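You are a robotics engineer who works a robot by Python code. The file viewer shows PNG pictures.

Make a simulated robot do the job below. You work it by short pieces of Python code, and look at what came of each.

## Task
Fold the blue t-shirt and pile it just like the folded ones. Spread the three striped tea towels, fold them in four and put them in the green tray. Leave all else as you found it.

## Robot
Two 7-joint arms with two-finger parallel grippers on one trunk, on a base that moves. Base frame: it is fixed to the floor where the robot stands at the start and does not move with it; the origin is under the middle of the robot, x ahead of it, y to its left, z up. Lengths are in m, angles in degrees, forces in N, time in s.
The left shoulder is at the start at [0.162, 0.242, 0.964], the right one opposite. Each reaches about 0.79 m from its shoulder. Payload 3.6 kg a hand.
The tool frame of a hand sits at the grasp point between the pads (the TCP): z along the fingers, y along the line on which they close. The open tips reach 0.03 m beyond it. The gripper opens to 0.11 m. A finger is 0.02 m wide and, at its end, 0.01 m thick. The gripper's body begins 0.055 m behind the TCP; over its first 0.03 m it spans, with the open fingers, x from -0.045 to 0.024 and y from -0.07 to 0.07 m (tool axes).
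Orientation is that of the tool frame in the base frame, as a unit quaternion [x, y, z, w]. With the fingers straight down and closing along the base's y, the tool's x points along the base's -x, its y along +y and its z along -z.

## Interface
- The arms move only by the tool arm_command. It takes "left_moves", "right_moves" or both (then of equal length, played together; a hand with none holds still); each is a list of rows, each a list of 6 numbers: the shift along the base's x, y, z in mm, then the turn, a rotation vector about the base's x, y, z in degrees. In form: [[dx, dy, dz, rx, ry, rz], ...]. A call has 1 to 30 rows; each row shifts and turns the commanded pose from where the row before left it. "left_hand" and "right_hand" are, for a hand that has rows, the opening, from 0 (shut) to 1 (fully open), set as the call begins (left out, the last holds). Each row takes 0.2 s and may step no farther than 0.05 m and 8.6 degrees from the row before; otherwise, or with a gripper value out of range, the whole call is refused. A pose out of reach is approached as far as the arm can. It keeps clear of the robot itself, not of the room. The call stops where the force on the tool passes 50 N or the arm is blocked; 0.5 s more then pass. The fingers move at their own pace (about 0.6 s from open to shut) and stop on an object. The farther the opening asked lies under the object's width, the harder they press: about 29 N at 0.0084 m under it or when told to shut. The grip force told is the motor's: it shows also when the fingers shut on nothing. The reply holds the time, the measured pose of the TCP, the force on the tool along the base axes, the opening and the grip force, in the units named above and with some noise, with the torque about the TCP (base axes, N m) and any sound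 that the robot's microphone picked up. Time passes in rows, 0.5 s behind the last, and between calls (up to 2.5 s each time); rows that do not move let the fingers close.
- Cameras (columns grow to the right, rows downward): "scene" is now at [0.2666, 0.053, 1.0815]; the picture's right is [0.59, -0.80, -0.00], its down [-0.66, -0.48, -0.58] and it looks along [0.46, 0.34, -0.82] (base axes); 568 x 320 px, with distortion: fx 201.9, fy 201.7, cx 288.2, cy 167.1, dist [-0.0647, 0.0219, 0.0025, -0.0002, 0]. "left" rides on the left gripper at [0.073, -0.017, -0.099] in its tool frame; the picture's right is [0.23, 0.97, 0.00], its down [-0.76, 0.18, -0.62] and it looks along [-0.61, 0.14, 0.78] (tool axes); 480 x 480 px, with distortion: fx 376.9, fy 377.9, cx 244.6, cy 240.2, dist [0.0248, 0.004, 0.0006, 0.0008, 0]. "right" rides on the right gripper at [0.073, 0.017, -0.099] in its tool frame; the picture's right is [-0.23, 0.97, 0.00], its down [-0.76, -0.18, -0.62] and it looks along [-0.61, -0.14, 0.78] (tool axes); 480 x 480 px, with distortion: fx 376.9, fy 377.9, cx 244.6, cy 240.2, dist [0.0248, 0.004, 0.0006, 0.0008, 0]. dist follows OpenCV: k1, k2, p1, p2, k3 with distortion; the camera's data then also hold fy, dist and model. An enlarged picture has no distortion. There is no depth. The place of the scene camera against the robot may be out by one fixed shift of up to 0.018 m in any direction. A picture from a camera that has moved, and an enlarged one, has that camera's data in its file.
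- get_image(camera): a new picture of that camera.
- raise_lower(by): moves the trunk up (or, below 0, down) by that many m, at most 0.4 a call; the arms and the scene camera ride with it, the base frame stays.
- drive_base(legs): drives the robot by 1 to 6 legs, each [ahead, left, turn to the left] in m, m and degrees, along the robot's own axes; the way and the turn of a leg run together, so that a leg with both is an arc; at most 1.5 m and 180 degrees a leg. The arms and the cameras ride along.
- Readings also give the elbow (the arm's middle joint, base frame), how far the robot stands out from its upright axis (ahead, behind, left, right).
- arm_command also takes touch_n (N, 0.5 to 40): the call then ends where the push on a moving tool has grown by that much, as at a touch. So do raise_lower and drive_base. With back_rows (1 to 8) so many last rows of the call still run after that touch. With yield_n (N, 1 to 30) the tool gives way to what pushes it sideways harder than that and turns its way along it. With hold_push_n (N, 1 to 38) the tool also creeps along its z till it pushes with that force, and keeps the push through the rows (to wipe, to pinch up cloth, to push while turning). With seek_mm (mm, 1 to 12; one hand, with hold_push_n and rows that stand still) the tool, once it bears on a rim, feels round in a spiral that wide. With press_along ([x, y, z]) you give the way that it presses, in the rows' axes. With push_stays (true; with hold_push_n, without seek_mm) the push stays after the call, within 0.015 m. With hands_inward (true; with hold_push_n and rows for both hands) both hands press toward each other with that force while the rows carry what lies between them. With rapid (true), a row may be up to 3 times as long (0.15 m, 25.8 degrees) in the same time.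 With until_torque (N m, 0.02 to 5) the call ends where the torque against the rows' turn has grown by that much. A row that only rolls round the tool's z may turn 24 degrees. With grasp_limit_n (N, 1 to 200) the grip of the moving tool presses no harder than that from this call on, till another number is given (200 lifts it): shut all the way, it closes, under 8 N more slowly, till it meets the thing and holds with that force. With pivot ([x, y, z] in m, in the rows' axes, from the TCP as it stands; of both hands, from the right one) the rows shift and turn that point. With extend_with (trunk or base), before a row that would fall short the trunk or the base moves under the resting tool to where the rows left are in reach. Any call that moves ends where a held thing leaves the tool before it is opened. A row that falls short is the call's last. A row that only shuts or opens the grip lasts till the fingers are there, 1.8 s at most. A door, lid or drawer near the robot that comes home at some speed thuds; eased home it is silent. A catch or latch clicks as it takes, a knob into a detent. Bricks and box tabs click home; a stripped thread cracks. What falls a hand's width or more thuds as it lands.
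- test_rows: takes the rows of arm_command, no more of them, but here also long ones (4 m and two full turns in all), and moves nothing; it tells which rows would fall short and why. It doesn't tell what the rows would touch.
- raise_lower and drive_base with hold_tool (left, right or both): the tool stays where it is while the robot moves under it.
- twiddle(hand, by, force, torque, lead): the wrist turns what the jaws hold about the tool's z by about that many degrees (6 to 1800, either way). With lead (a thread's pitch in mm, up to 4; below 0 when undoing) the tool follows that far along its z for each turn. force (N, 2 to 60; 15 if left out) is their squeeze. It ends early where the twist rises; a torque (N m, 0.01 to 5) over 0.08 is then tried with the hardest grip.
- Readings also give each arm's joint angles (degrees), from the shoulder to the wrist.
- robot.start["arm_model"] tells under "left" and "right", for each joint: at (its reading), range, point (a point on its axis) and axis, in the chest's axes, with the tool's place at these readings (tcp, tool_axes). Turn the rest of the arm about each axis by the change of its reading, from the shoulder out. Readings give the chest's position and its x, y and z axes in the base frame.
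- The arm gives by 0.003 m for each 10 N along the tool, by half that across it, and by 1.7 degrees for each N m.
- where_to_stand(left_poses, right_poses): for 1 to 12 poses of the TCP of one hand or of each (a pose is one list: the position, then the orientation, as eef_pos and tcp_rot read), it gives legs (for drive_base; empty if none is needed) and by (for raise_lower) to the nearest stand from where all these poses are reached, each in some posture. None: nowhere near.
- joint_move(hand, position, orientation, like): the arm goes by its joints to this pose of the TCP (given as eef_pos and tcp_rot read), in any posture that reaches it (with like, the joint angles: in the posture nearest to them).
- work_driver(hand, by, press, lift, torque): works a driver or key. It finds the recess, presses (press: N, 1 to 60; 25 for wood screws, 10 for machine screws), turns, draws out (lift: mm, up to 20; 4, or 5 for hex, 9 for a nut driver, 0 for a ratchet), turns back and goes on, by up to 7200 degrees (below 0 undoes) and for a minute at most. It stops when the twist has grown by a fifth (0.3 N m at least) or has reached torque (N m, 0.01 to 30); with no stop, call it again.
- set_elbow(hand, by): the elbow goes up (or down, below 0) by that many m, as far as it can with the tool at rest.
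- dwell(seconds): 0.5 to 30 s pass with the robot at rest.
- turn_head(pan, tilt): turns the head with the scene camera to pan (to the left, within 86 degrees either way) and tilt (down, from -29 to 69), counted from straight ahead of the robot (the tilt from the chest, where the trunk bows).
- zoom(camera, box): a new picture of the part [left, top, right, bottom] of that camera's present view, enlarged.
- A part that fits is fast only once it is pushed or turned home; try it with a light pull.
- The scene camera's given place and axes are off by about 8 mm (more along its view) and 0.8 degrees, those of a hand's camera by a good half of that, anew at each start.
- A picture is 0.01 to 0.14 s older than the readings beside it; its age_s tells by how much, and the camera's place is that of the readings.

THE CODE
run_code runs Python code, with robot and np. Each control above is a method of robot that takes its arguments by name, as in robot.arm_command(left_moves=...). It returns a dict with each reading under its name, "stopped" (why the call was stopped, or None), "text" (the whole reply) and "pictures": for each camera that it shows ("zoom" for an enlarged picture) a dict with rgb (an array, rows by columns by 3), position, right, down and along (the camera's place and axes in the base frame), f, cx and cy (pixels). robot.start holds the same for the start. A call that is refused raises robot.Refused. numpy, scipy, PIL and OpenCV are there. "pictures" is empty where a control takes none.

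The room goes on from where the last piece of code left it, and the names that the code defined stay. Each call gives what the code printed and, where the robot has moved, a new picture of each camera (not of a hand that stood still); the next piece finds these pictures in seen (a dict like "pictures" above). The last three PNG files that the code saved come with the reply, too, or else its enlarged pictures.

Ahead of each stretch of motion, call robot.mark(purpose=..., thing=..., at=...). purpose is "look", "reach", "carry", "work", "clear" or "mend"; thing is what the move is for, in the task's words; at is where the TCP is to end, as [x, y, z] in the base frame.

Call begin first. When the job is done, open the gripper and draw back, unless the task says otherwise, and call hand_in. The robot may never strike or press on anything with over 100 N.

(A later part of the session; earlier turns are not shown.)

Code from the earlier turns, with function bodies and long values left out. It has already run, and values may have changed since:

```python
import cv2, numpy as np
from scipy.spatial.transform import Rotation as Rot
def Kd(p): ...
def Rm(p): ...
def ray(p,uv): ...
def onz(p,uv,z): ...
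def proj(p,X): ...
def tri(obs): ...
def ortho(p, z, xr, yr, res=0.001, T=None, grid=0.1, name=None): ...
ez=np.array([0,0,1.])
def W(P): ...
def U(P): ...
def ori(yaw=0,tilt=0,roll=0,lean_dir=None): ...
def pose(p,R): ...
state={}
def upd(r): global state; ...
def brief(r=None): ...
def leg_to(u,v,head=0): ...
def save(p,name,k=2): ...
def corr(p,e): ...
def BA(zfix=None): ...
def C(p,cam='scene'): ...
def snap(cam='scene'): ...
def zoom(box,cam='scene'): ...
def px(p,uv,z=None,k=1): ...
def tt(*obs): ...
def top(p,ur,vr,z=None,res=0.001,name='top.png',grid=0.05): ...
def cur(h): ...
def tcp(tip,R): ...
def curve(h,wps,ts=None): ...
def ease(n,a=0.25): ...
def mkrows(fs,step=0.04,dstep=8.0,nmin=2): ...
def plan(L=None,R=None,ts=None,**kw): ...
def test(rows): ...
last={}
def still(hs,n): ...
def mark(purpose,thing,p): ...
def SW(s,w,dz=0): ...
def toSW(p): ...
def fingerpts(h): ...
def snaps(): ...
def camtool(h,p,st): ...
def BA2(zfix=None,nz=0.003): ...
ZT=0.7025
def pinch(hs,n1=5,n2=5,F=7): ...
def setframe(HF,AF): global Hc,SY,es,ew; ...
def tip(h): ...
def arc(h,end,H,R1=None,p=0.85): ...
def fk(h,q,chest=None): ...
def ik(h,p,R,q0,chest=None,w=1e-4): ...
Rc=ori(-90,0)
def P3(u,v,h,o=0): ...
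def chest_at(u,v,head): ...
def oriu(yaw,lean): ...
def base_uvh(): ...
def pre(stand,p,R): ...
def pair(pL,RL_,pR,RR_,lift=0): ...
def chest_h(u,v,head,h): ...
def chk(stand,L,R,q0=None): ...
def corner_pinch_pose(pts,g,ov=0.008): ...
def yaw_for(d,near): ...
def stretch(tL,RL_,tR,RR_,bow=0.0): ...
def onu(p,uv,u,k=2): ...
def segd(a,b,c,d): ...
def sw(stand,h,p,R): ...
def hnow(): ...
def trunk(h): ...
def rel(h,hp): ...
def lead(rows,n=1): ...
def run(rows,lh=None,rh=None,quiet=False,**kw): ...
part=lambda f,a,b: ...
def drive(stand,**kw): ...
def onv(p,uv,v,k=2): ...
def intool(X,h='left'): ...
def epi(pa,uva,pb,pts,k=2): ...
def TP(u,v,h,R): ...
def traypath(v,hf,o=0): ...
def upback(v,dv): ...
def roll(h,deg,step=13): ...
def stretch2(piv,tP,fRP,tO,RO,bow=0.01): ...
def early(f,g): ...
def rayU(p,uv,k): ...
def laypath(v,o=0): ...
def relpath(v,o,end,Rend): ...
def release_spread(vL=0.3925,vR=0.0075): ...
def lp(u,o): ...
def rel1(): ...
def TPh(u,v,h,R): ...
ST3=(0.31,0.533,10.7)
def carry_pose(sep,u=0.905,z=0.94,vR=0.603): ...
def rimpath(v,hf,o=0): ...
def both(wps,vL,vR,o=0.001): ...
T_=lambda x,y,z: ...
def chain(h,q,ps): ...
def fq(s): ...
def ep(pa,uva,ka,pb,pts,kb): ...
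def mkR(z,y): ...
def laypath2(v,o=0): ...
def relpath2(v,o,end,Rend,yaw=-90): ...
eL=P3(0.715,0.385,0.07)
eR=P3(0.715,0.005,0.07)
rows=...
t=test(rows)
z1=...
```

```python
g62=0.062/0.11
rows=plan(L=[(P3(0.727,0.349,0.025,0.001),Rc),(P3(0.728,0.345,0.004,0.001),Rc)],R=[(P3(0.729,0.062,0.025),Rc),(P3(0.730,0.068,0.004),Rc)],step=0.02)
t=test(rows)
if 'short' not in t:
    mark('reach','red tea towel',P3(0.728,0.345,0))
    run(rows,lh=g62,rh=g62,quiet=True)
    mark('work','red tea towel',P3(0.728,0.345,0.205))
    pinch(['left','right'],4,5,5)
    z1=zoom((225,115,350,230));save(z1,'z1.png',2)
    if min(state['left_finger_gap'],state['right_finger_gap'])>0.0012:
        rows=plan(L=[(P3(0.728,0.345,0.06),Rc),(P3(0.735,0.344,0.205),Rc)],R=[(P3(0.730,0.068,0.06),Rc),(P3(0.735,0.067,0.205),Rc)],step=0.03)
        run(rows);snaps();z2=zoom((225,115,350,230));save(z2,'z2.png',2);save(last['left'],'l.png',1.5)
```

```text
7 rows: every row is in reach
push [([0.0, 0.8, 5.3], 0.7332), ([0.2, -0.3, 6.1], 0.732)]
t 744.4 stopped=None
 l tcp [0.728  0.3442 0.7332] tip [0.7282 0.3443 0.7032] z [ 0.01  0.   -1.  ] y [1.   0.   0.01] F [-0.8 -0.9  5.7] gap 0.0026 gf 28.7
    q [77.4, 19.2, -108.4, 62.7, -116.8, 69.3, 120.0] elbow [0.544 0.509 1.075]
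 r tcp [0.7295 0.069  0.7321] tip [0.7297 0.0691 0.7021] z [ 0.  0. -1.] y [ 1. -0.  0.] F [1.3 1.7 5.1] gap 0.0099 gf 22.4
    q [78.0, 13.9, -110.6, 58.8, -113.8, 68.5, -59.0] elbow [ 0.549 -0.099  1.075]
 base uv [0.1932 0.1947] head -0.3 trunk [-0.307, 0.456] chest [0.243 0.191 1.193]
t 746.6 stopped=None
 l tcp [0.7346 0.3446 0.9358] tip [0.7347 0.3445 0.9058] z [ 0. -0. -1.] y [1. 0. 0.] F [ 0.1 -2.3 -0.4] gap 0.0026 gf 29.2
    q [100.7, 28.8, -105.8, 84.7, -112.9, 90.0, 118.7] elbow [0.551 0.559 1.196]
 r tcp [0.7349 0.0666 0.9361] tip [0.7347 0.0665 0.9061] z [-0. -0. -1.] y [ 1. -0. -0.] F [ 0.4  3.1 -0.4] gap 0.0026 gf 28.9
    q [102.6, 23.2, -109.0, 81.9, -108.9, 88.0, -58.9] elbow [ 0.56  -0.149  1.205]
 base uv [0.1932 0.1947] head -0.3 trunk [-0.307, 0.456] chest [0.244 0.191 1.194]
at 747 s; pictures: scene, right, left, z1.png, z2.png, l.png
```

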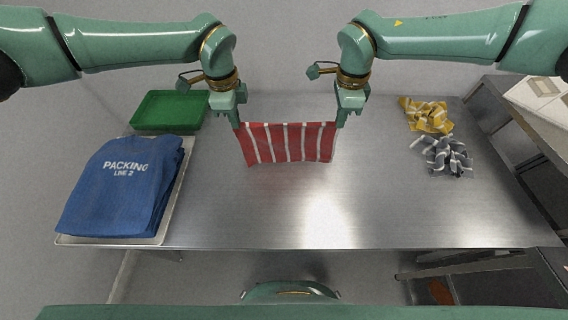

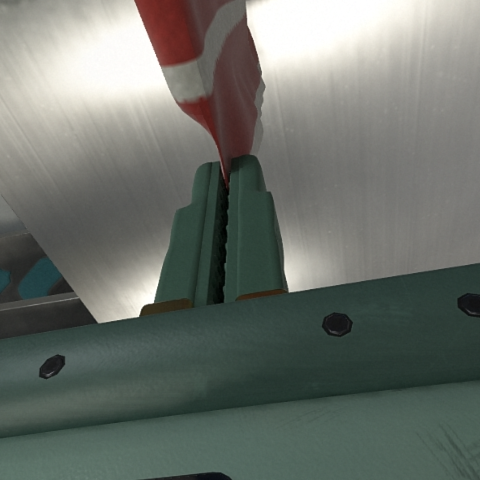

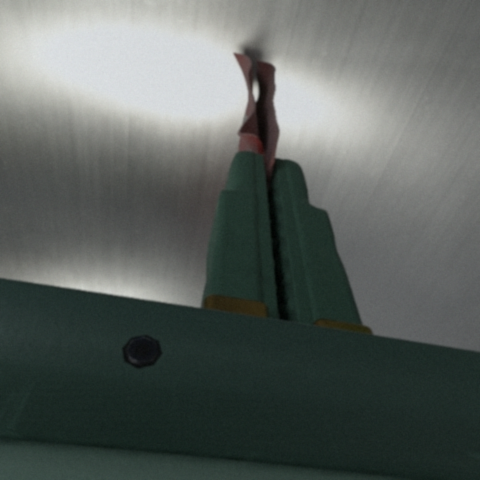

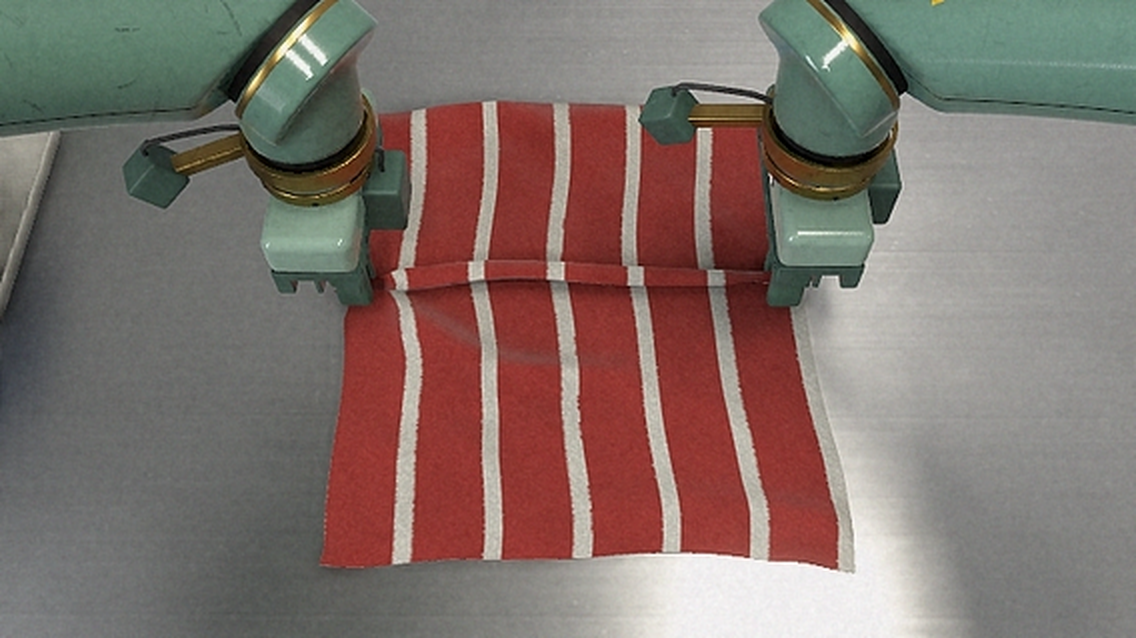

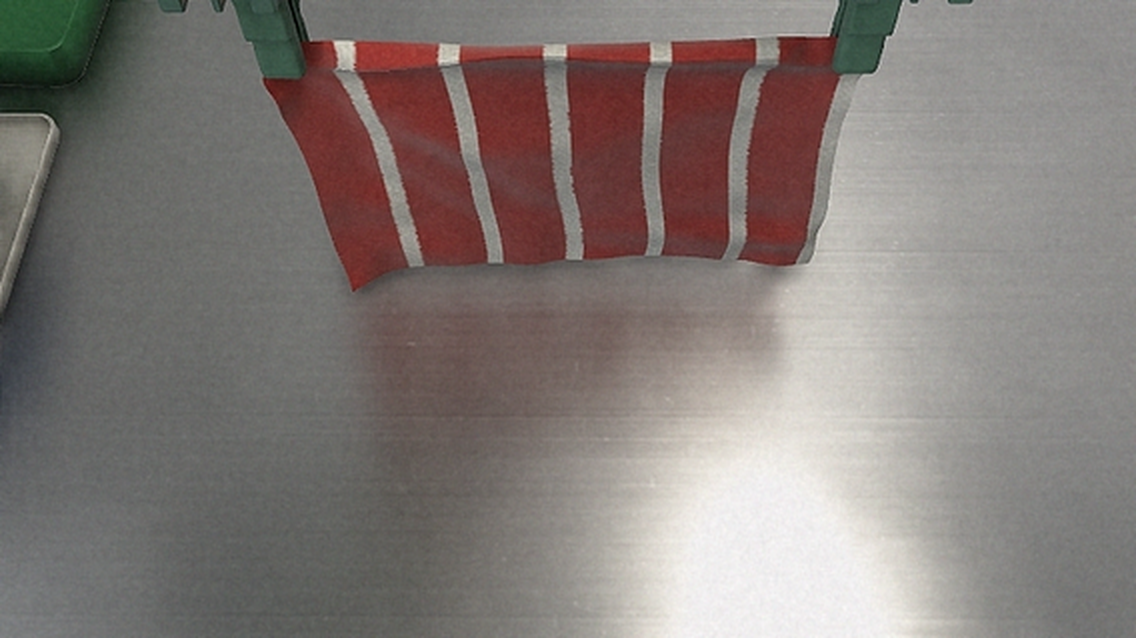

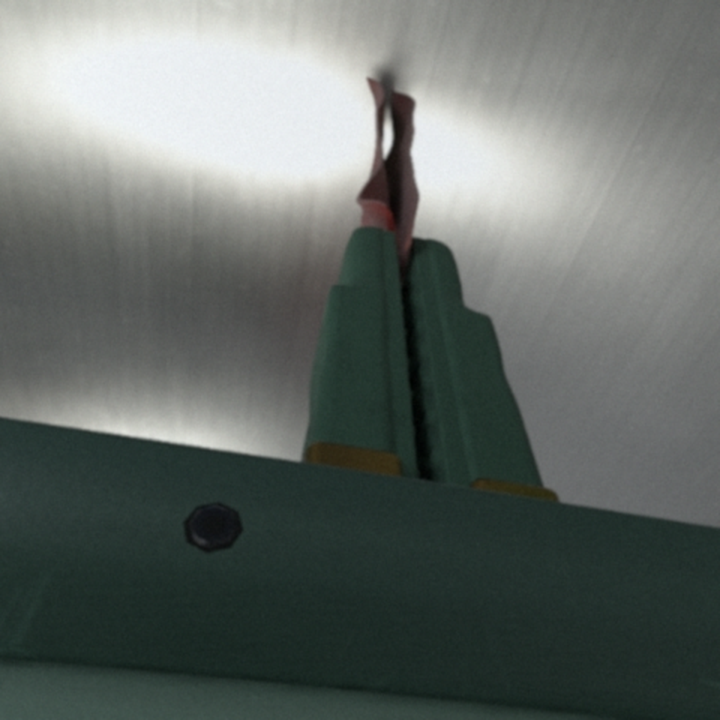

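```python
z2=zoom((200,20,320,160),'left');save(z2,'z2.png',1.4)
wps=[(0.62,0.205,-3),(0.555,0.196,-3),(0.58,0.178,0),(0.62,0.162,0),(0.665,0.12,0),(0.74,0.04,2),(0.768,0.010,3)]
rows=plan(**both(wps,0.3435,0.0675),step=0.03)
t=test(rows)
if 'short' not in t:
    mark('work','red tea towel',P3(0.768,0.3435,0.01))
    run(rows);snaps();z1=zoom((225,115,350,230));save(z1,'z1.png',2);save(last['left'],'l.png',1.5)
```

```text
24 rows: every row is in reach
t 752.9 stopped=None
 l tcp [0.7669 0.3435 0.7446] tip [0.7683 0.3435 0.7146] z [ 0.05 -0.   -1.  ] y [1.   0.   0.05] F [ 0.4 -0.5  3. ] gap 0.0026 gf 28.9
    q [77.6, 15.2, -105.9, 52.5, -115.0, 69.7, 113.1] elbow [0.549 0.487 1.075]
 r tcp [0.7666 0.0668 0.7434] tip [0.7681 0.0668 0.7134] z [ 0.05  0.   -1.  ] y [ 1.   -0.    0.05] F [0.5 1.4 1.7] gap 0.0026 gf 28.6
    q [78.5, 10.4, -109.4, 49.5, -111.8, 68.2, -64.8] elbow [ 0.553 -0.081  1.077]
 base uv [0.1932 0.1947] head -0.3 trunk [-0.307, 0.456] chest [0.243 0.191 1.194]
at 753 s; pictures: scene, right, left, z2.png, z1.png, l.png
```

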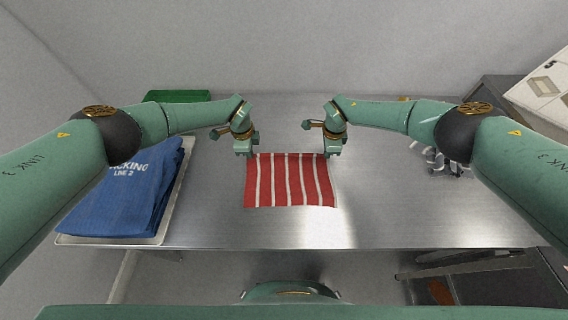

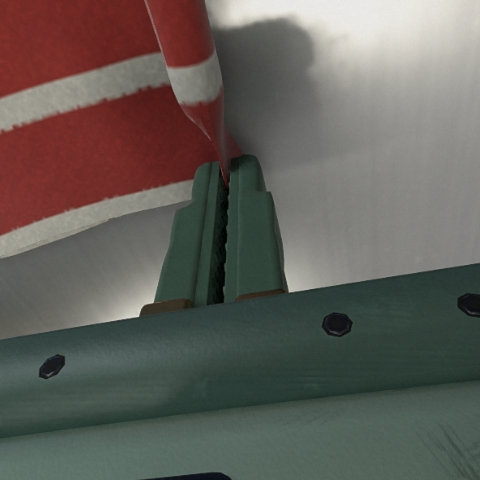

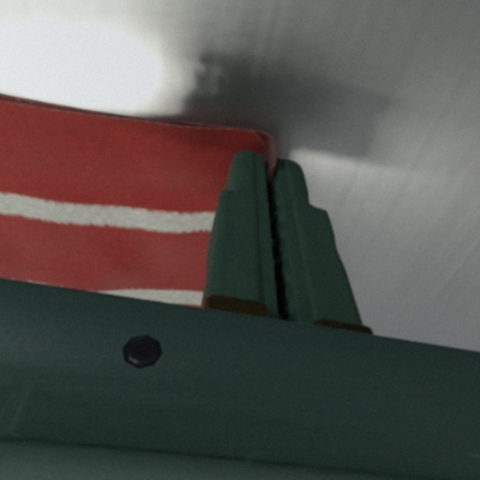

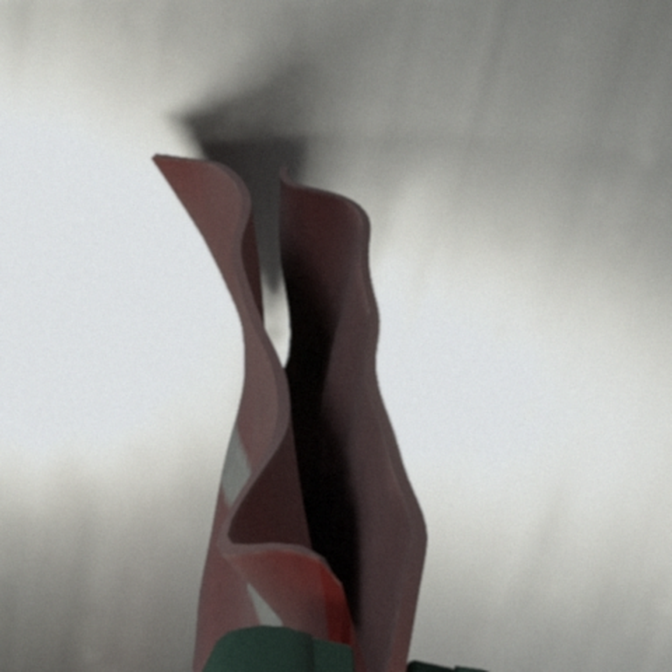

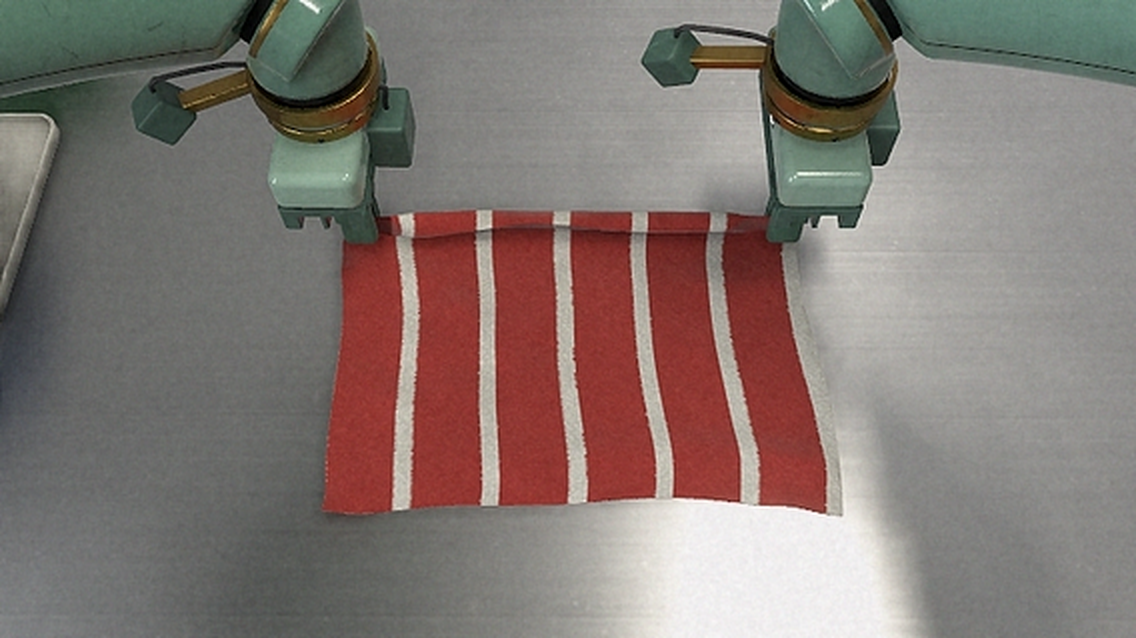

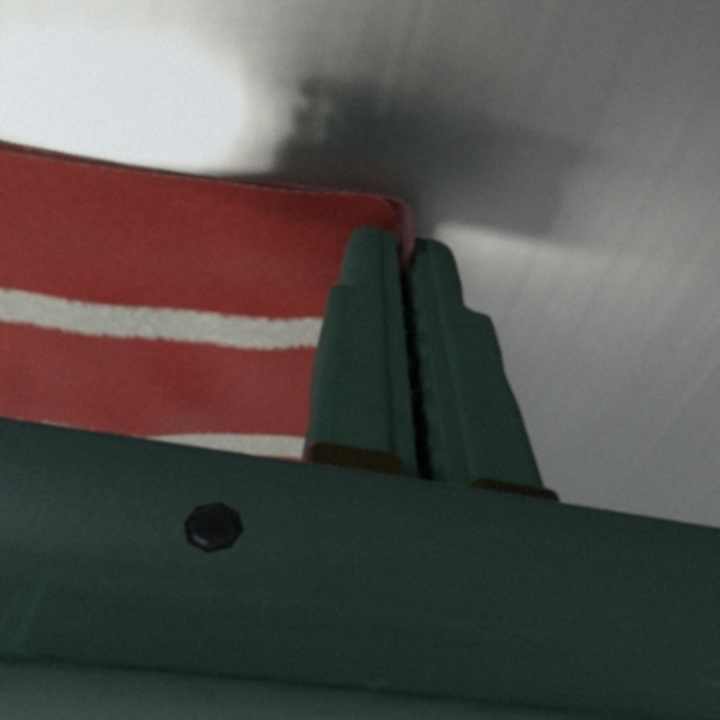

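```python
eL=P3(0.66,0.36,0.085);eR=P3(0.79,0.04,0.085)
def rp(v,o,e,Re): return [TP(0.785,v,0.012+o,oriu(-90,6)),TP(0.79,v,0.05+o,oriu(-90,8)),(e,Re)]
rows=lead(plan(L=rp(0.3435,0.001,eL,ori(-130)),R=rp(0.0675,0,eR,oriu(-130,8)),ts=[0.25,0.5,1.0],step=0.04),2)
t=test(rows)
if 'short' not in t:
    mark('clear','red tea towel',eL)
    run(rows,lh=0.4,rh=0.4,quiet=True)
    mark('reach','red tea towel',P3(0.61,0.19,0))
    r=upd(robot.raise_lower(by=-0.13,hold_tool='both'));print(r['stopped']);brief()
    snaps();z1=zoom((205,90,370,240));save(z1,'z1.png',2);top(z1,(0.54,0.86),(0.0,0.4),res=0.0005,z=ZT+0.003)
```

```text
15 rows: every row is in reach
None
t 759.8 stopped=None
 l tcp [0.6606 0.3593 0.8162] tip [0.6608 0.3594 0.7862] z [ 0.01  0.   -1.  ] y [ 0.77 -0.64  0.  ] F [ 0.3  0.  -0.2] gap 0.0437 gf 0.0
    q [115.1, 41.7, -110.9, 118.4, -117.3, 87.6, 100.3] elbow [0.561 0.62  1.088]
 r tcp [0.7903 0.04   0.8167] tip [0.7945 0.0399 0.787 ] z [ 0.14 -0.   -0.99] y [ 0.76 -0.64  0.11] F [0.6 0.7 0. ] gap 0.0442 gf 0.1
    q [109.2, 30.7, -104.1, 90.5, -120.3, 87.4, -15.0] elbow [ 0.593 -0.186  1.067]
 base uv [0.1931 0.1947] head -0.3 trunk [-0.177, 0.586] chest [0.293 0.191 1.064]
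at 760 s; pictures: scene, right, left, z1.png, top.png
```

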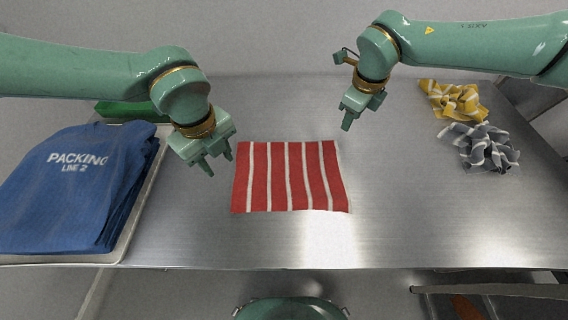

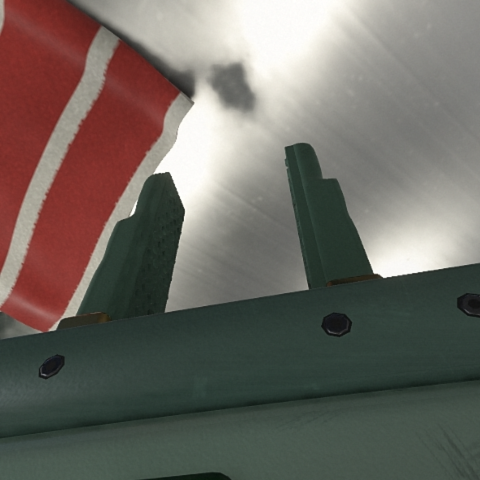

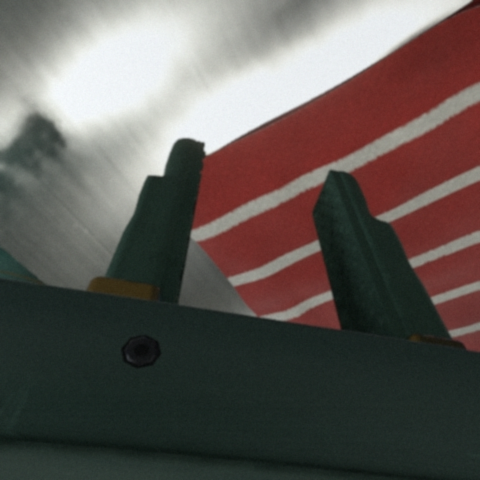

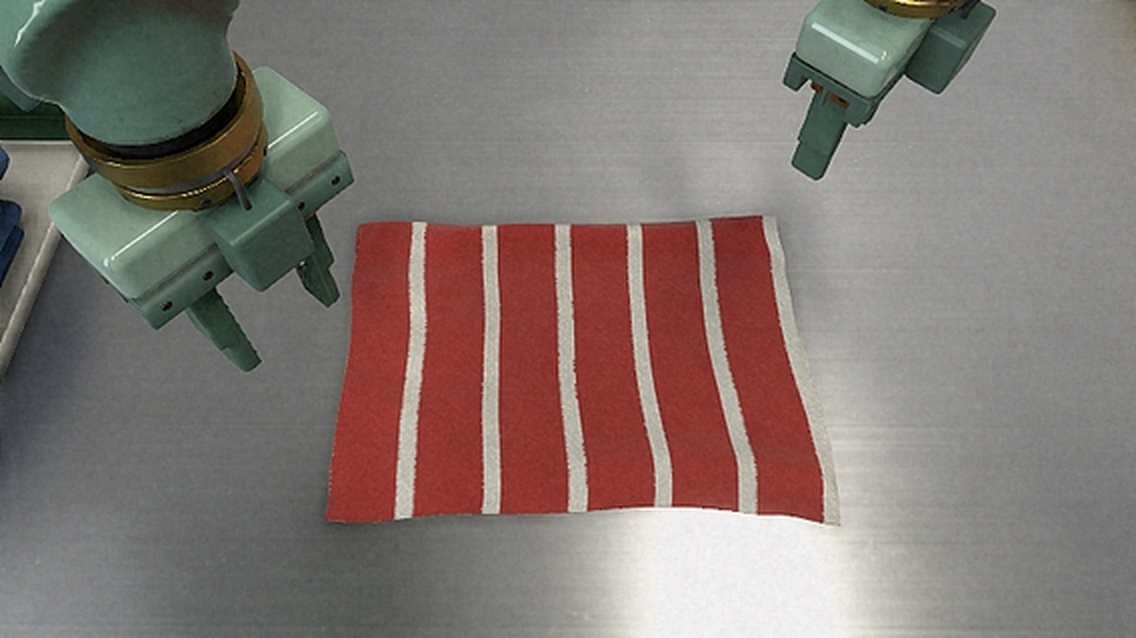

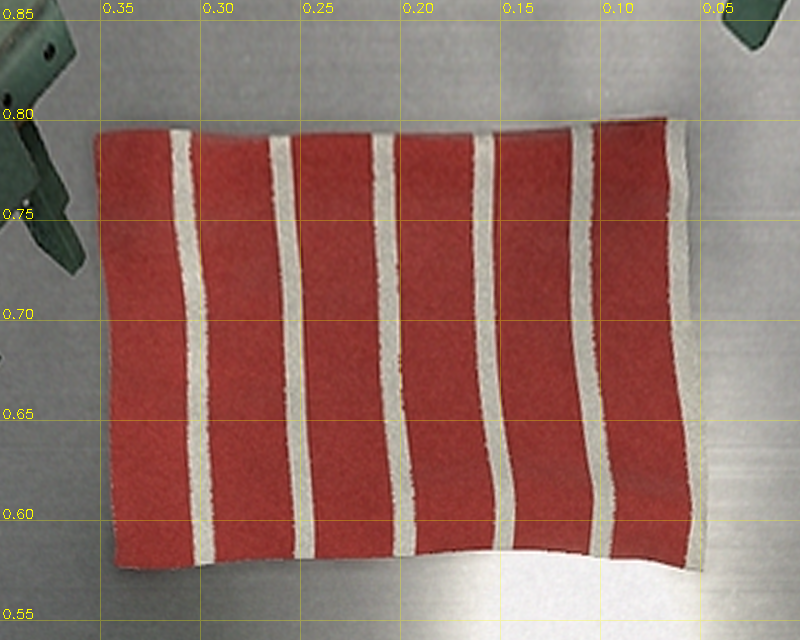

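```python
g66=0.066/0.11
R2=ori(-177)
rows=plan(L=[(P3(0.625,0.25,0.06),ori(-165)),(P3(0.612,0.181,0.02,0.001),R2)],R=[(P3(0.787,0.14,0.065),ori(-165)),(P3(0.785,0.1895,0.024),R2)],step=0.035)
t=test(rows)
if 'short' not in t:
    mark('reach','red tea towel',P3(0.612,0.181,0))
    run(rows,lh=g66,rh=g66);snaps();save(last['left'],'l.png',1.5);save(last['right'],'r.png',1.5)
```

```text
9 rows: every row is in reach
t 762.1 stopped=None
 l tcp [0.612  0.1806 0.7525] tip [0.6117 0.1806 0.7225] z [-0.01  0.   -1.  ] y [ 0.05 -1.   -0.  ] F [ 0.2  0.1 -0.3] gap 0.0658 gf 0.0
    q [106.0, 8.3, -111.4, 105.6, -119.3, 82.2, 77.8] elbow [0.624 0.451 1.047]
 r tcp [0.7853 0.1898 0.7556] tip [0.7853 0.1897 0.7256] z [-0. -0. -1.] y [ 0.05 -1.    0.  ] F [0.7 0.5 0.1] gap 0.0663 gf 0.0
    q [97.7, 3.1, -98.9, 62.5, -121.4, 93.3, 29.6] elbow [ 0.62  -0.039  1.008]
 base uv [0.1932 0.1947] head -0.3 trunk [-0.177, 0.586] chest [0.293 0.191 1.064]
at 762 s; pictures: scene, right, left, l.png, r.png
```

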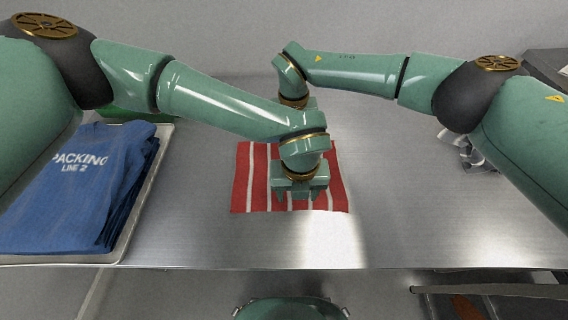

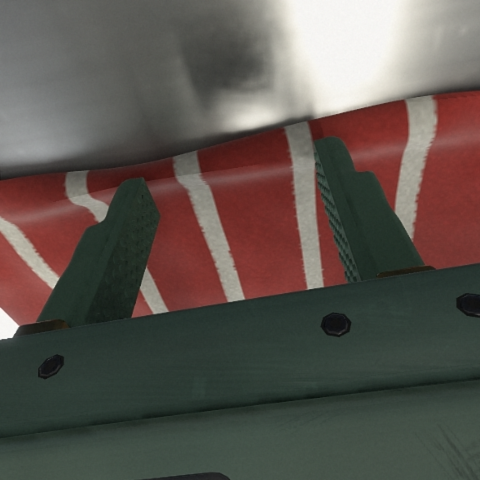

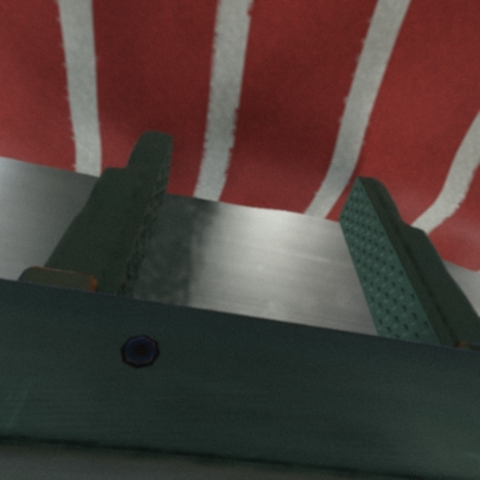

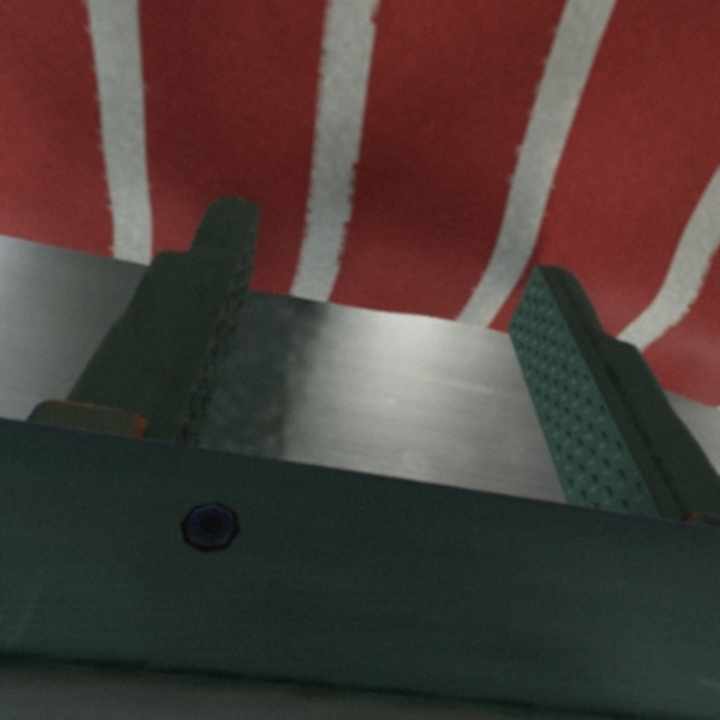

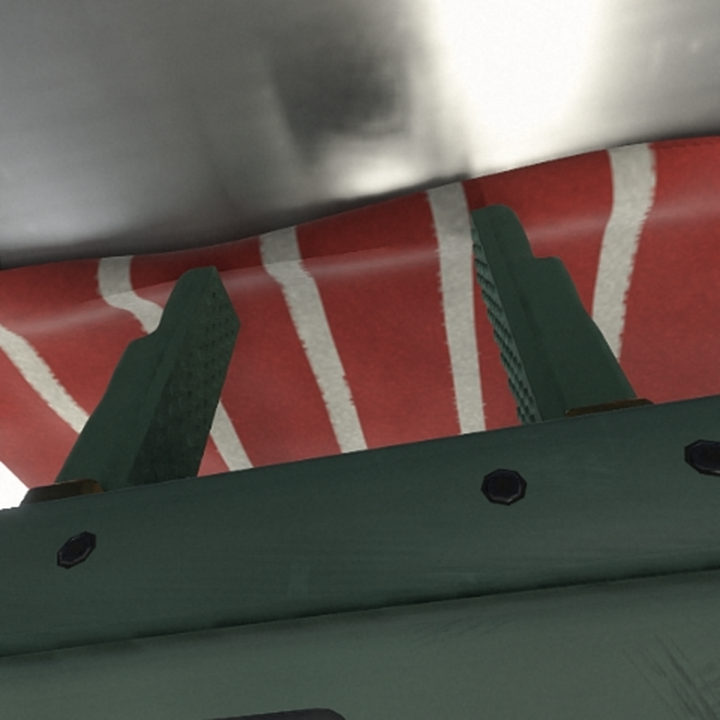

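```python
for uv in[(330,303),(352,200),(360,130),(460,318),(130,262)]: print('L',px(last['left'],uv,ZT+0.004,1.5).round(4))
for uv,z in[((296,226),0.709),((305,265),0.715),((335,350),0.71),((445,185),0.709),((115,258),0.709)]: print('R',px(last['right'],uv,z,1.5).round(4))
```

```text
L [0.5878 0.1919 0.7065]
L [0.6189 0.1936 0.7065]
L [0.6356 0.1962 0.7065]
L [0.593  0.1544 0.7065]
L [0.5857 0.2468 0.7065]
R [0.7923 0.2032 0.709 ]
R [0.7831 0.2024 0.715 ]
R [0.7482 0.2015 0.71  ]
R [0.7967 0.161  0.709 ]
R [0.7917 0.2575 0.709 ]
at 762 s; pictures: none, as the robot has not moved
```

```python
mark('work','red tea towel',P3(0.615,0.18,0.14))
run(plan(L=[(P3(0.615,0.180,0.006,0.001),R2)],R=[(P3(0.786,0.189,0.006),R2)],step=0.008),quiet=True)
pinch(['left','right'],4,6,5)
z1=zoom((205,90,370,240));save(z1,'z1.png',2)
if min(state['left_finger_gap'],state['right_finger_gap'])>0.003:
    run(plan(L=[(P3(0.6145,0.180,0.075),R2)],R=[(P3(0.7865,0.189,0.075),R2)],step=0.022))
    snaps();z2=zoom((205,110,370,260));save(z2,'z2.png',2);save(last['left'],'l.png',1.5)
```

```text
push [([0.5, 0.8, 3.6], 0.7341), ([1.2, 0.6, 3.2], 0.7321)]
t 767.6 stopped=None
 l tcp [0.6151 0.1802 0.7339] tip [0.6155 0.1801 0.7039] z [ 0.01 -0.   -1.  ] y [ 0.05 -1.    0.  ] F [1.5 0.2 5.6] gap 0.0036 gf 28.7
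    q [103.9, 7.8, -112.9, 104.3, -122.2, 80.4, 79.0] elbow [0.623 0.448 1.035]
 r tcp [0.785  0.1889 0.7326] tip [0.785  0.189  0.7026] z [ 0.    0.01 -1.  ] y [ 0.06 -1.   -0.01] F [-2.   1.5  4.3] gap 0.0034 gf 28.9
    q [95.0, 2.8, -99.1, 60.6, -121.7, 90.5, 29.4] elbow [ 0.617 -0.037  0.994]
 base uv [0.1932 0.1947] head -0.3 trunk [-0.177, 0.586] chest [0.292 0.191 1.064]
t 769.0 stopped=None
 l tcp [0.6148 0.1804 0.8056] tip [0.6147 0.1805 0.7756] z [-0.  0. -1.] y [ 0.05 -1.   -0.  ] F [ 2.7  0.4 -0.3] gap 0.0034 gf 29.0
    q [111.7, 9.6, -107.1, 108.3, -115.0, 86.7, 75.5] elbow [0.624 0.457 1.081]
 r tcp [0.7863 0.1889 0.8051] tip [0.7862 0.1887 0.7751] z [-0.   -0.01 -1.  ] y [ 0.05 -1.    0.01] F [-1.8  0.7 -0.5] gap 0.0034 gf 29.2
    q [103.3, 4.4, -98.1, 65.7, -119.1, 97.8, 28.9] elbow [ 0.623 -0.046  1.039]
 base uv [0.1932 0.1947] head -0.3 trunk [-0.177, 0.586] chest [0.293 0.191 1.064]
at 769 s; pictures: scene, right, left, z1.png, z2.png, l.png
```

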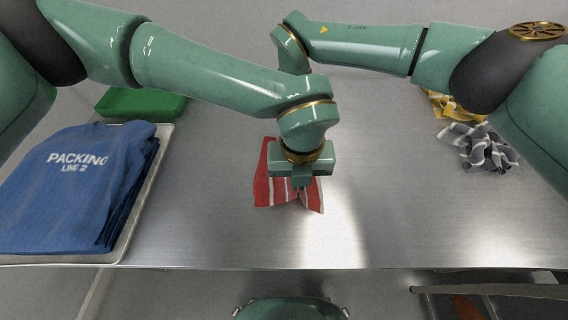

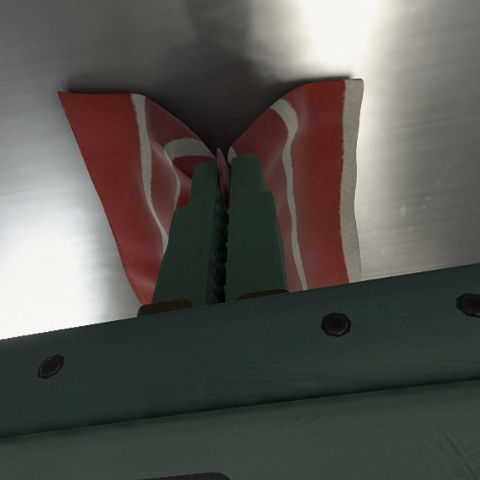

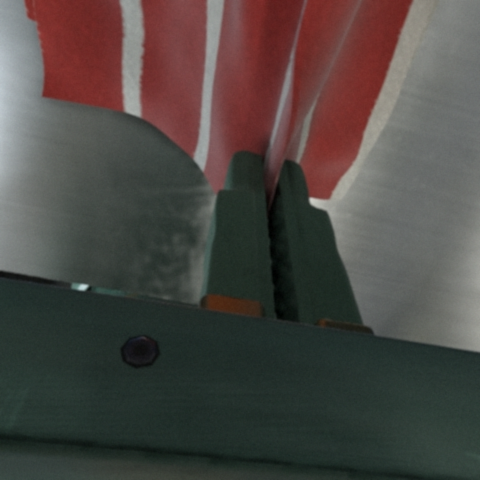

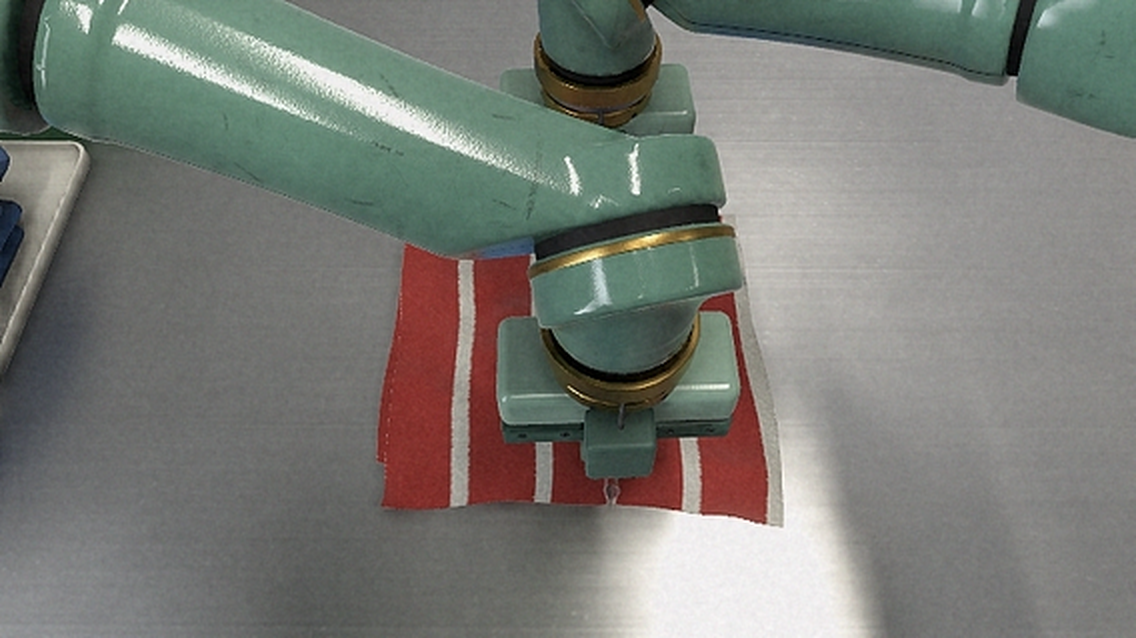

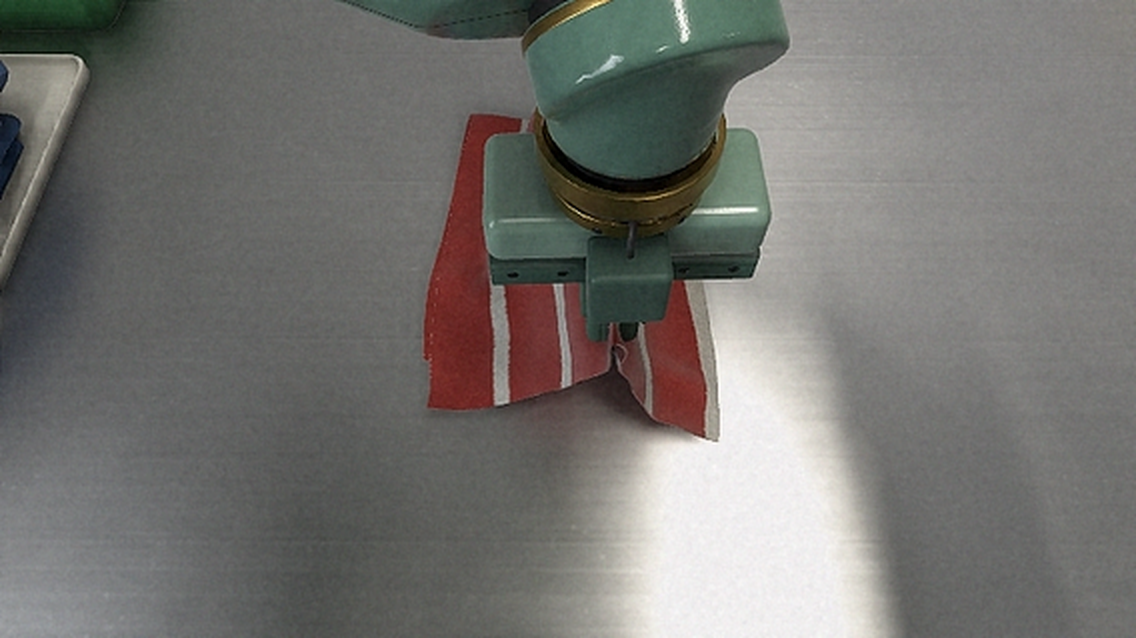

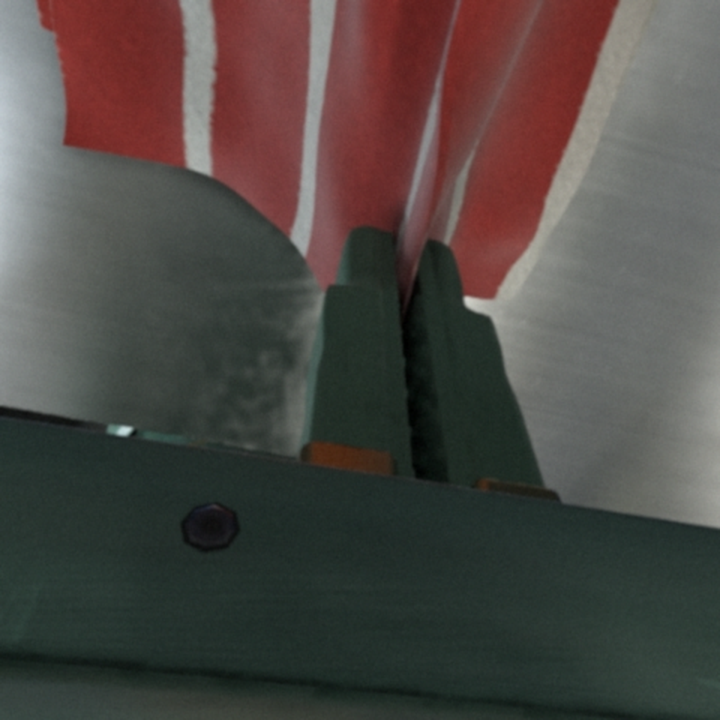

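```python
def carry_pose(sep,yaw=-90,u=0.905,z=0.94,vR=0.603):
    Rk=oriu(yaw,12)
    a,Ra=pre(ST3,(u,vR+sep,z),Rk);b,Rb=pre(ST3,(u,vR,z),Rk)
    return (tcp(a,Ra),Ra),(tcp(b,Rb),Rb)
sep=np.linalg.norm(tip('left')-tip('right'))-0.001;print(sep)
A_,B_=carry_pose(sep,-270)
fL0,fR0=pair(A_[0],A_[1],B_[0],B_[1])
z0=cur('left')[0][2];z1_=A_[0][2]
def zz(f):
    def g(t):
        s=max(0,(t-0.12)/0.88)**1.3;p,R_=f(s);p=p.copy();p[2]=z0+(z1_-z0)*(1-(1-t)**2.6);return p,R_
    return g
rows=plan(L=zz(fL0),R=zz(fR0),step=0.03,dstep=8.5)
t=test(rows)
if 'short' not in t:
    mark('carry','red tea towel',(1.03,0.69,0.75))
    run(rows);snaps();save(last['scene'],'s.png',2);save(last['left'],'l.png',1.5);save(last['right'],'r.png',1.5)
```

```text
0.17073320354781113
21 rows: every row is in reach
t 773.8 stopped=None
 l tcp [0.8169 0.318  0.9692] tip [0.823  0.317  0.9398] z [ 0.2  -0.03 -0.98] y [-0.96  0.18 -0.21] F [ 0.3 -0.3 -0.3] gap 0.0034 gf 29.2
    q [131.9, 24.6, -111.5, 83.3, -100.3, 89.2, -72.5] elbow [0.583 0.538 1.177]
 r tcp [0.7852 0.151  0.9684] tip [0.7913 0.1498 0.939 ] z [ 0.2  -0.04 -0.98] y [-0.96  0.18 -0.21] F [ 0.5  0.9 -0.4] gap 0.0034 gf 28.9
    q [115.1, 13.6, -84.8, 81.7, -134.2, 118.5, 128.2] elbow [ 0.617 -0.096  1.109]
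 base uv [0.1932 0.1947] head -0.3 trunk [-0.177, 0.586] chest [0.293 0.191 1.064]
at 774 s; pictures: scene, right, left, s.png, l.png, r.png
```

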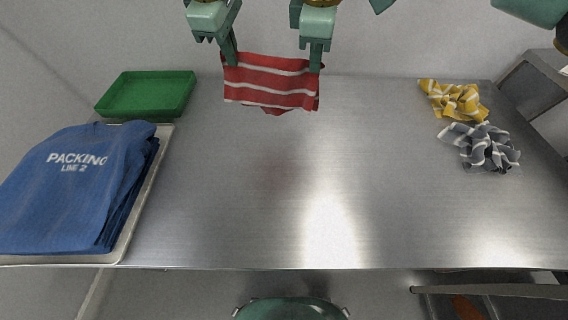

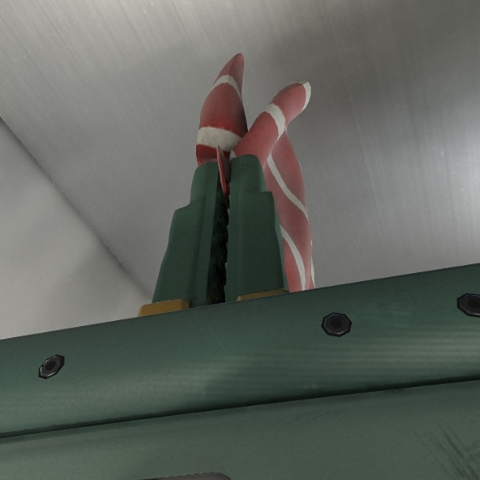

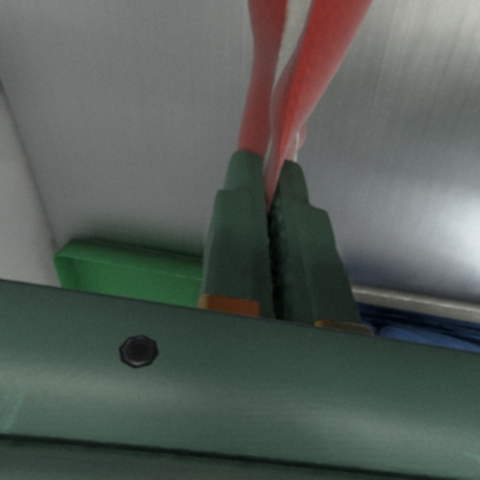

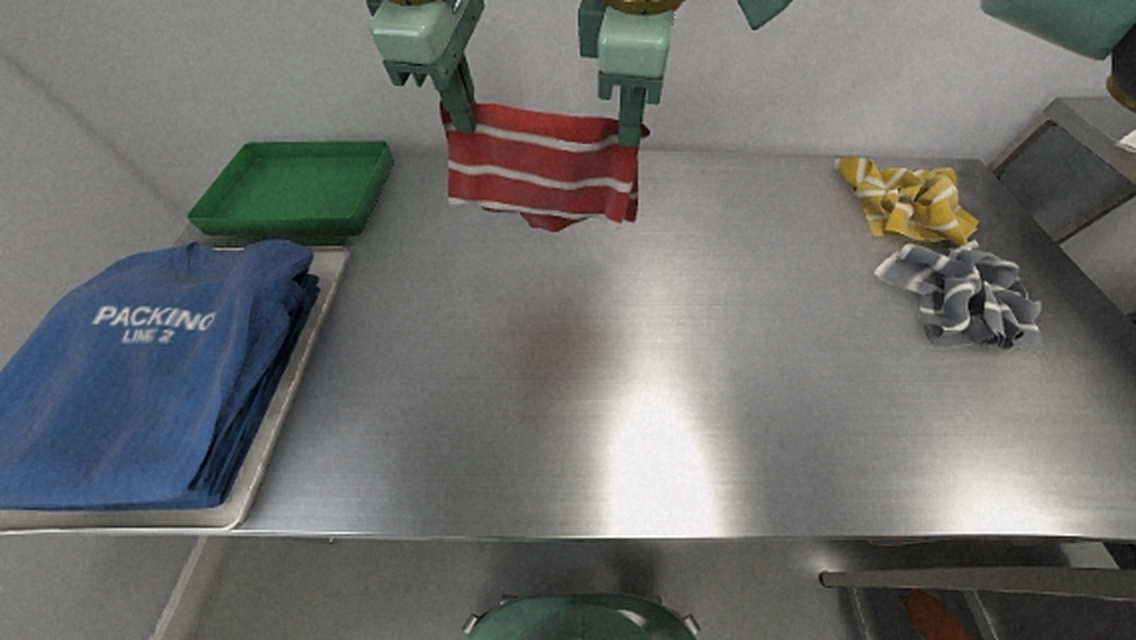

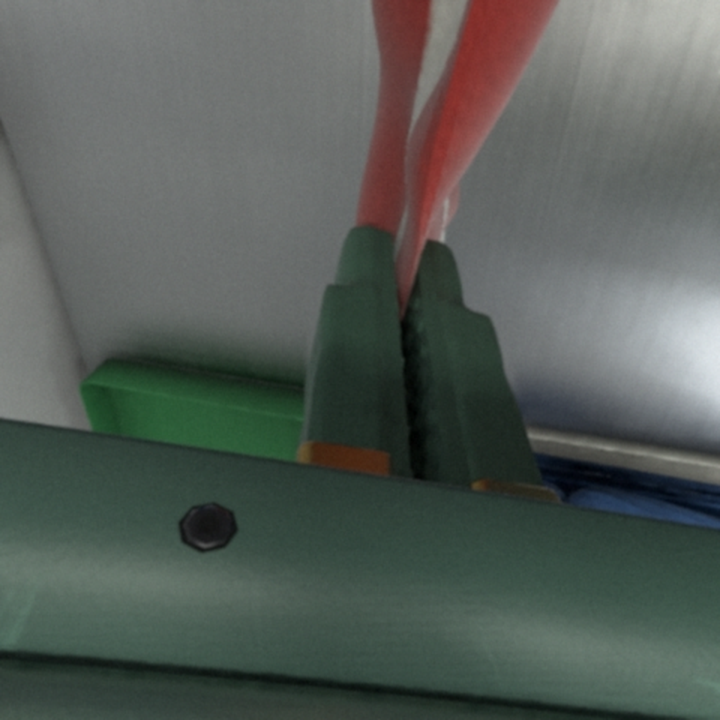

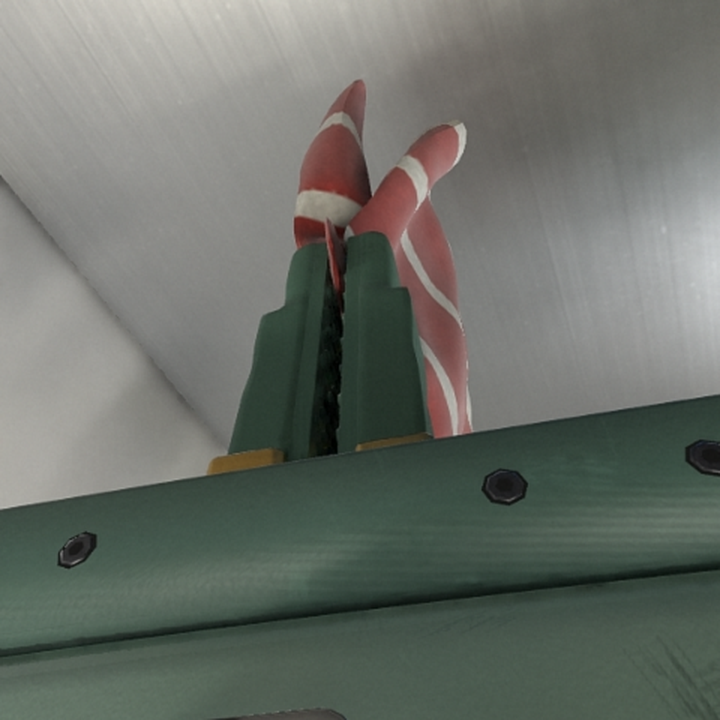

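```python
z1=zoom((205,35,335,130));save(z1,'z1.png',2)
```

```text
at 776 s; pictures: z1.png
```

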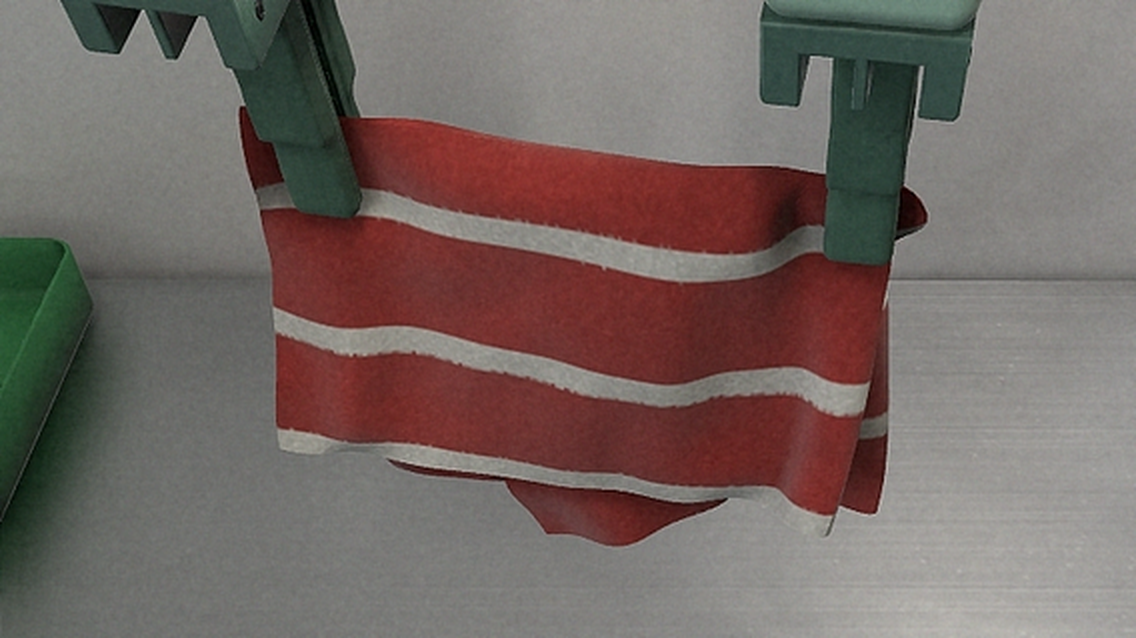

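```python
aL0,RL0=tip('left'),cur('left')[1];aR0,RR0=tip('right'),cur('right')[1]
sep0=np.linalg.norm(aL0-aR0)
def tiltpose(az,th,thR,TR):
    # ridge azimuth az (right->left), dipped by th
    d=np.array([np.cos(np.radians(az)),np.sin(np.radians(az)),0.]);ax=np.cross(ez,d)
    def Rr(t): return Rot.from_rotvec(W(ax)*np.radians(t))*ori(az-360)
    dd=d*np.cos(np.radians(th))-ez*np.sin(np.radians(th))
    TL=np.array(TR)+sep0*dd
    return (tcp(TL,Rr(th)),Rr(th)),(tcp(TR,Rr(thR)),Rr(thR))
print(U(ori(79-360).apply([1,0,0])).round(2),U(RL0.apply([1,0,0])).round(2))
for az,thR,TR in[(125,60,(0.80,0.10,1.05)),(120,55,(0.80,0.05,1.05)),(130,62,(0.82,0.12,1.05)),(115,55,(0.78,0.02,1.05))]:
    A_,B_=tiltpose(az,82,thR,TR)
    for h,(p,R_) in(('left',A_),('right',B_)):
        q,e=ik(h,p,R_,state[h+'_joint angles']);print(az,h,p.round(2),U(R_.apply([0,0,1])).round(2),q.round(0),round(e,4),fk(h,q)[2][3].round(2))
```

```text
[-0.19 -0.98  0.  ] [-0.19 -0.98 -0.01]
125 left [0.77 0.14 0.89] [ 0.57 -0.81 -0.14] [  98.   30. -107.  108.  -24.  -32.  -58.] 0.0 [0.59 0.56 1.01]
125 right [0.79 0.12 1.06] [ 0.5  -0.71 -0.5 ] [ 146.   -8. -123.   80. -136.  129.   78.] 0.0 [0.56 0.01 1.24]
120 left [0.77 0.1  0.89] [ 0.5  -0.86 -0.14] [  98.   22. -106.  100.  -28.  -26.  -56.] 0.0 [0.61 0.52 1.01]
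120 right [0.79 0.07 1.07] [ 0.41 -0.71 -0.57] [ 147.    1. -123.   83. -135.  129.   78.] 0.0 [ 0.56 -0.03  1.25]
130 left [0.79 0.16 0.89] [ 0.64 -0.76 -0.14] [  98.   31. -107.  108.  -20.  -36.  -59.] 0.0 [0.59 0.57 1.01]
130 right [0.8  0.14 1.06] [ 0.57 -0.68 -0.47] [ 144.  -10. -122.   76. -139.  125.   76.] 0.0 [0.56 0.03 1.23]
115 left [0.76 0.07 0.89] [ 0.42 -0.9  -0.14] [  97.   19. -106.   98.  -32.  -22.  -54.] 0.0 [0.61 0.51 1.  ]
115 right [0.77 0.04 1.07] [ 0.35 -0.74 -0.57] [ 149.    4. -124.   88. -134.  132.   81.] 0.0 [ 0.55 -0.05  1.26]
at 776 s; pictures: none, as the robot has not moved
```

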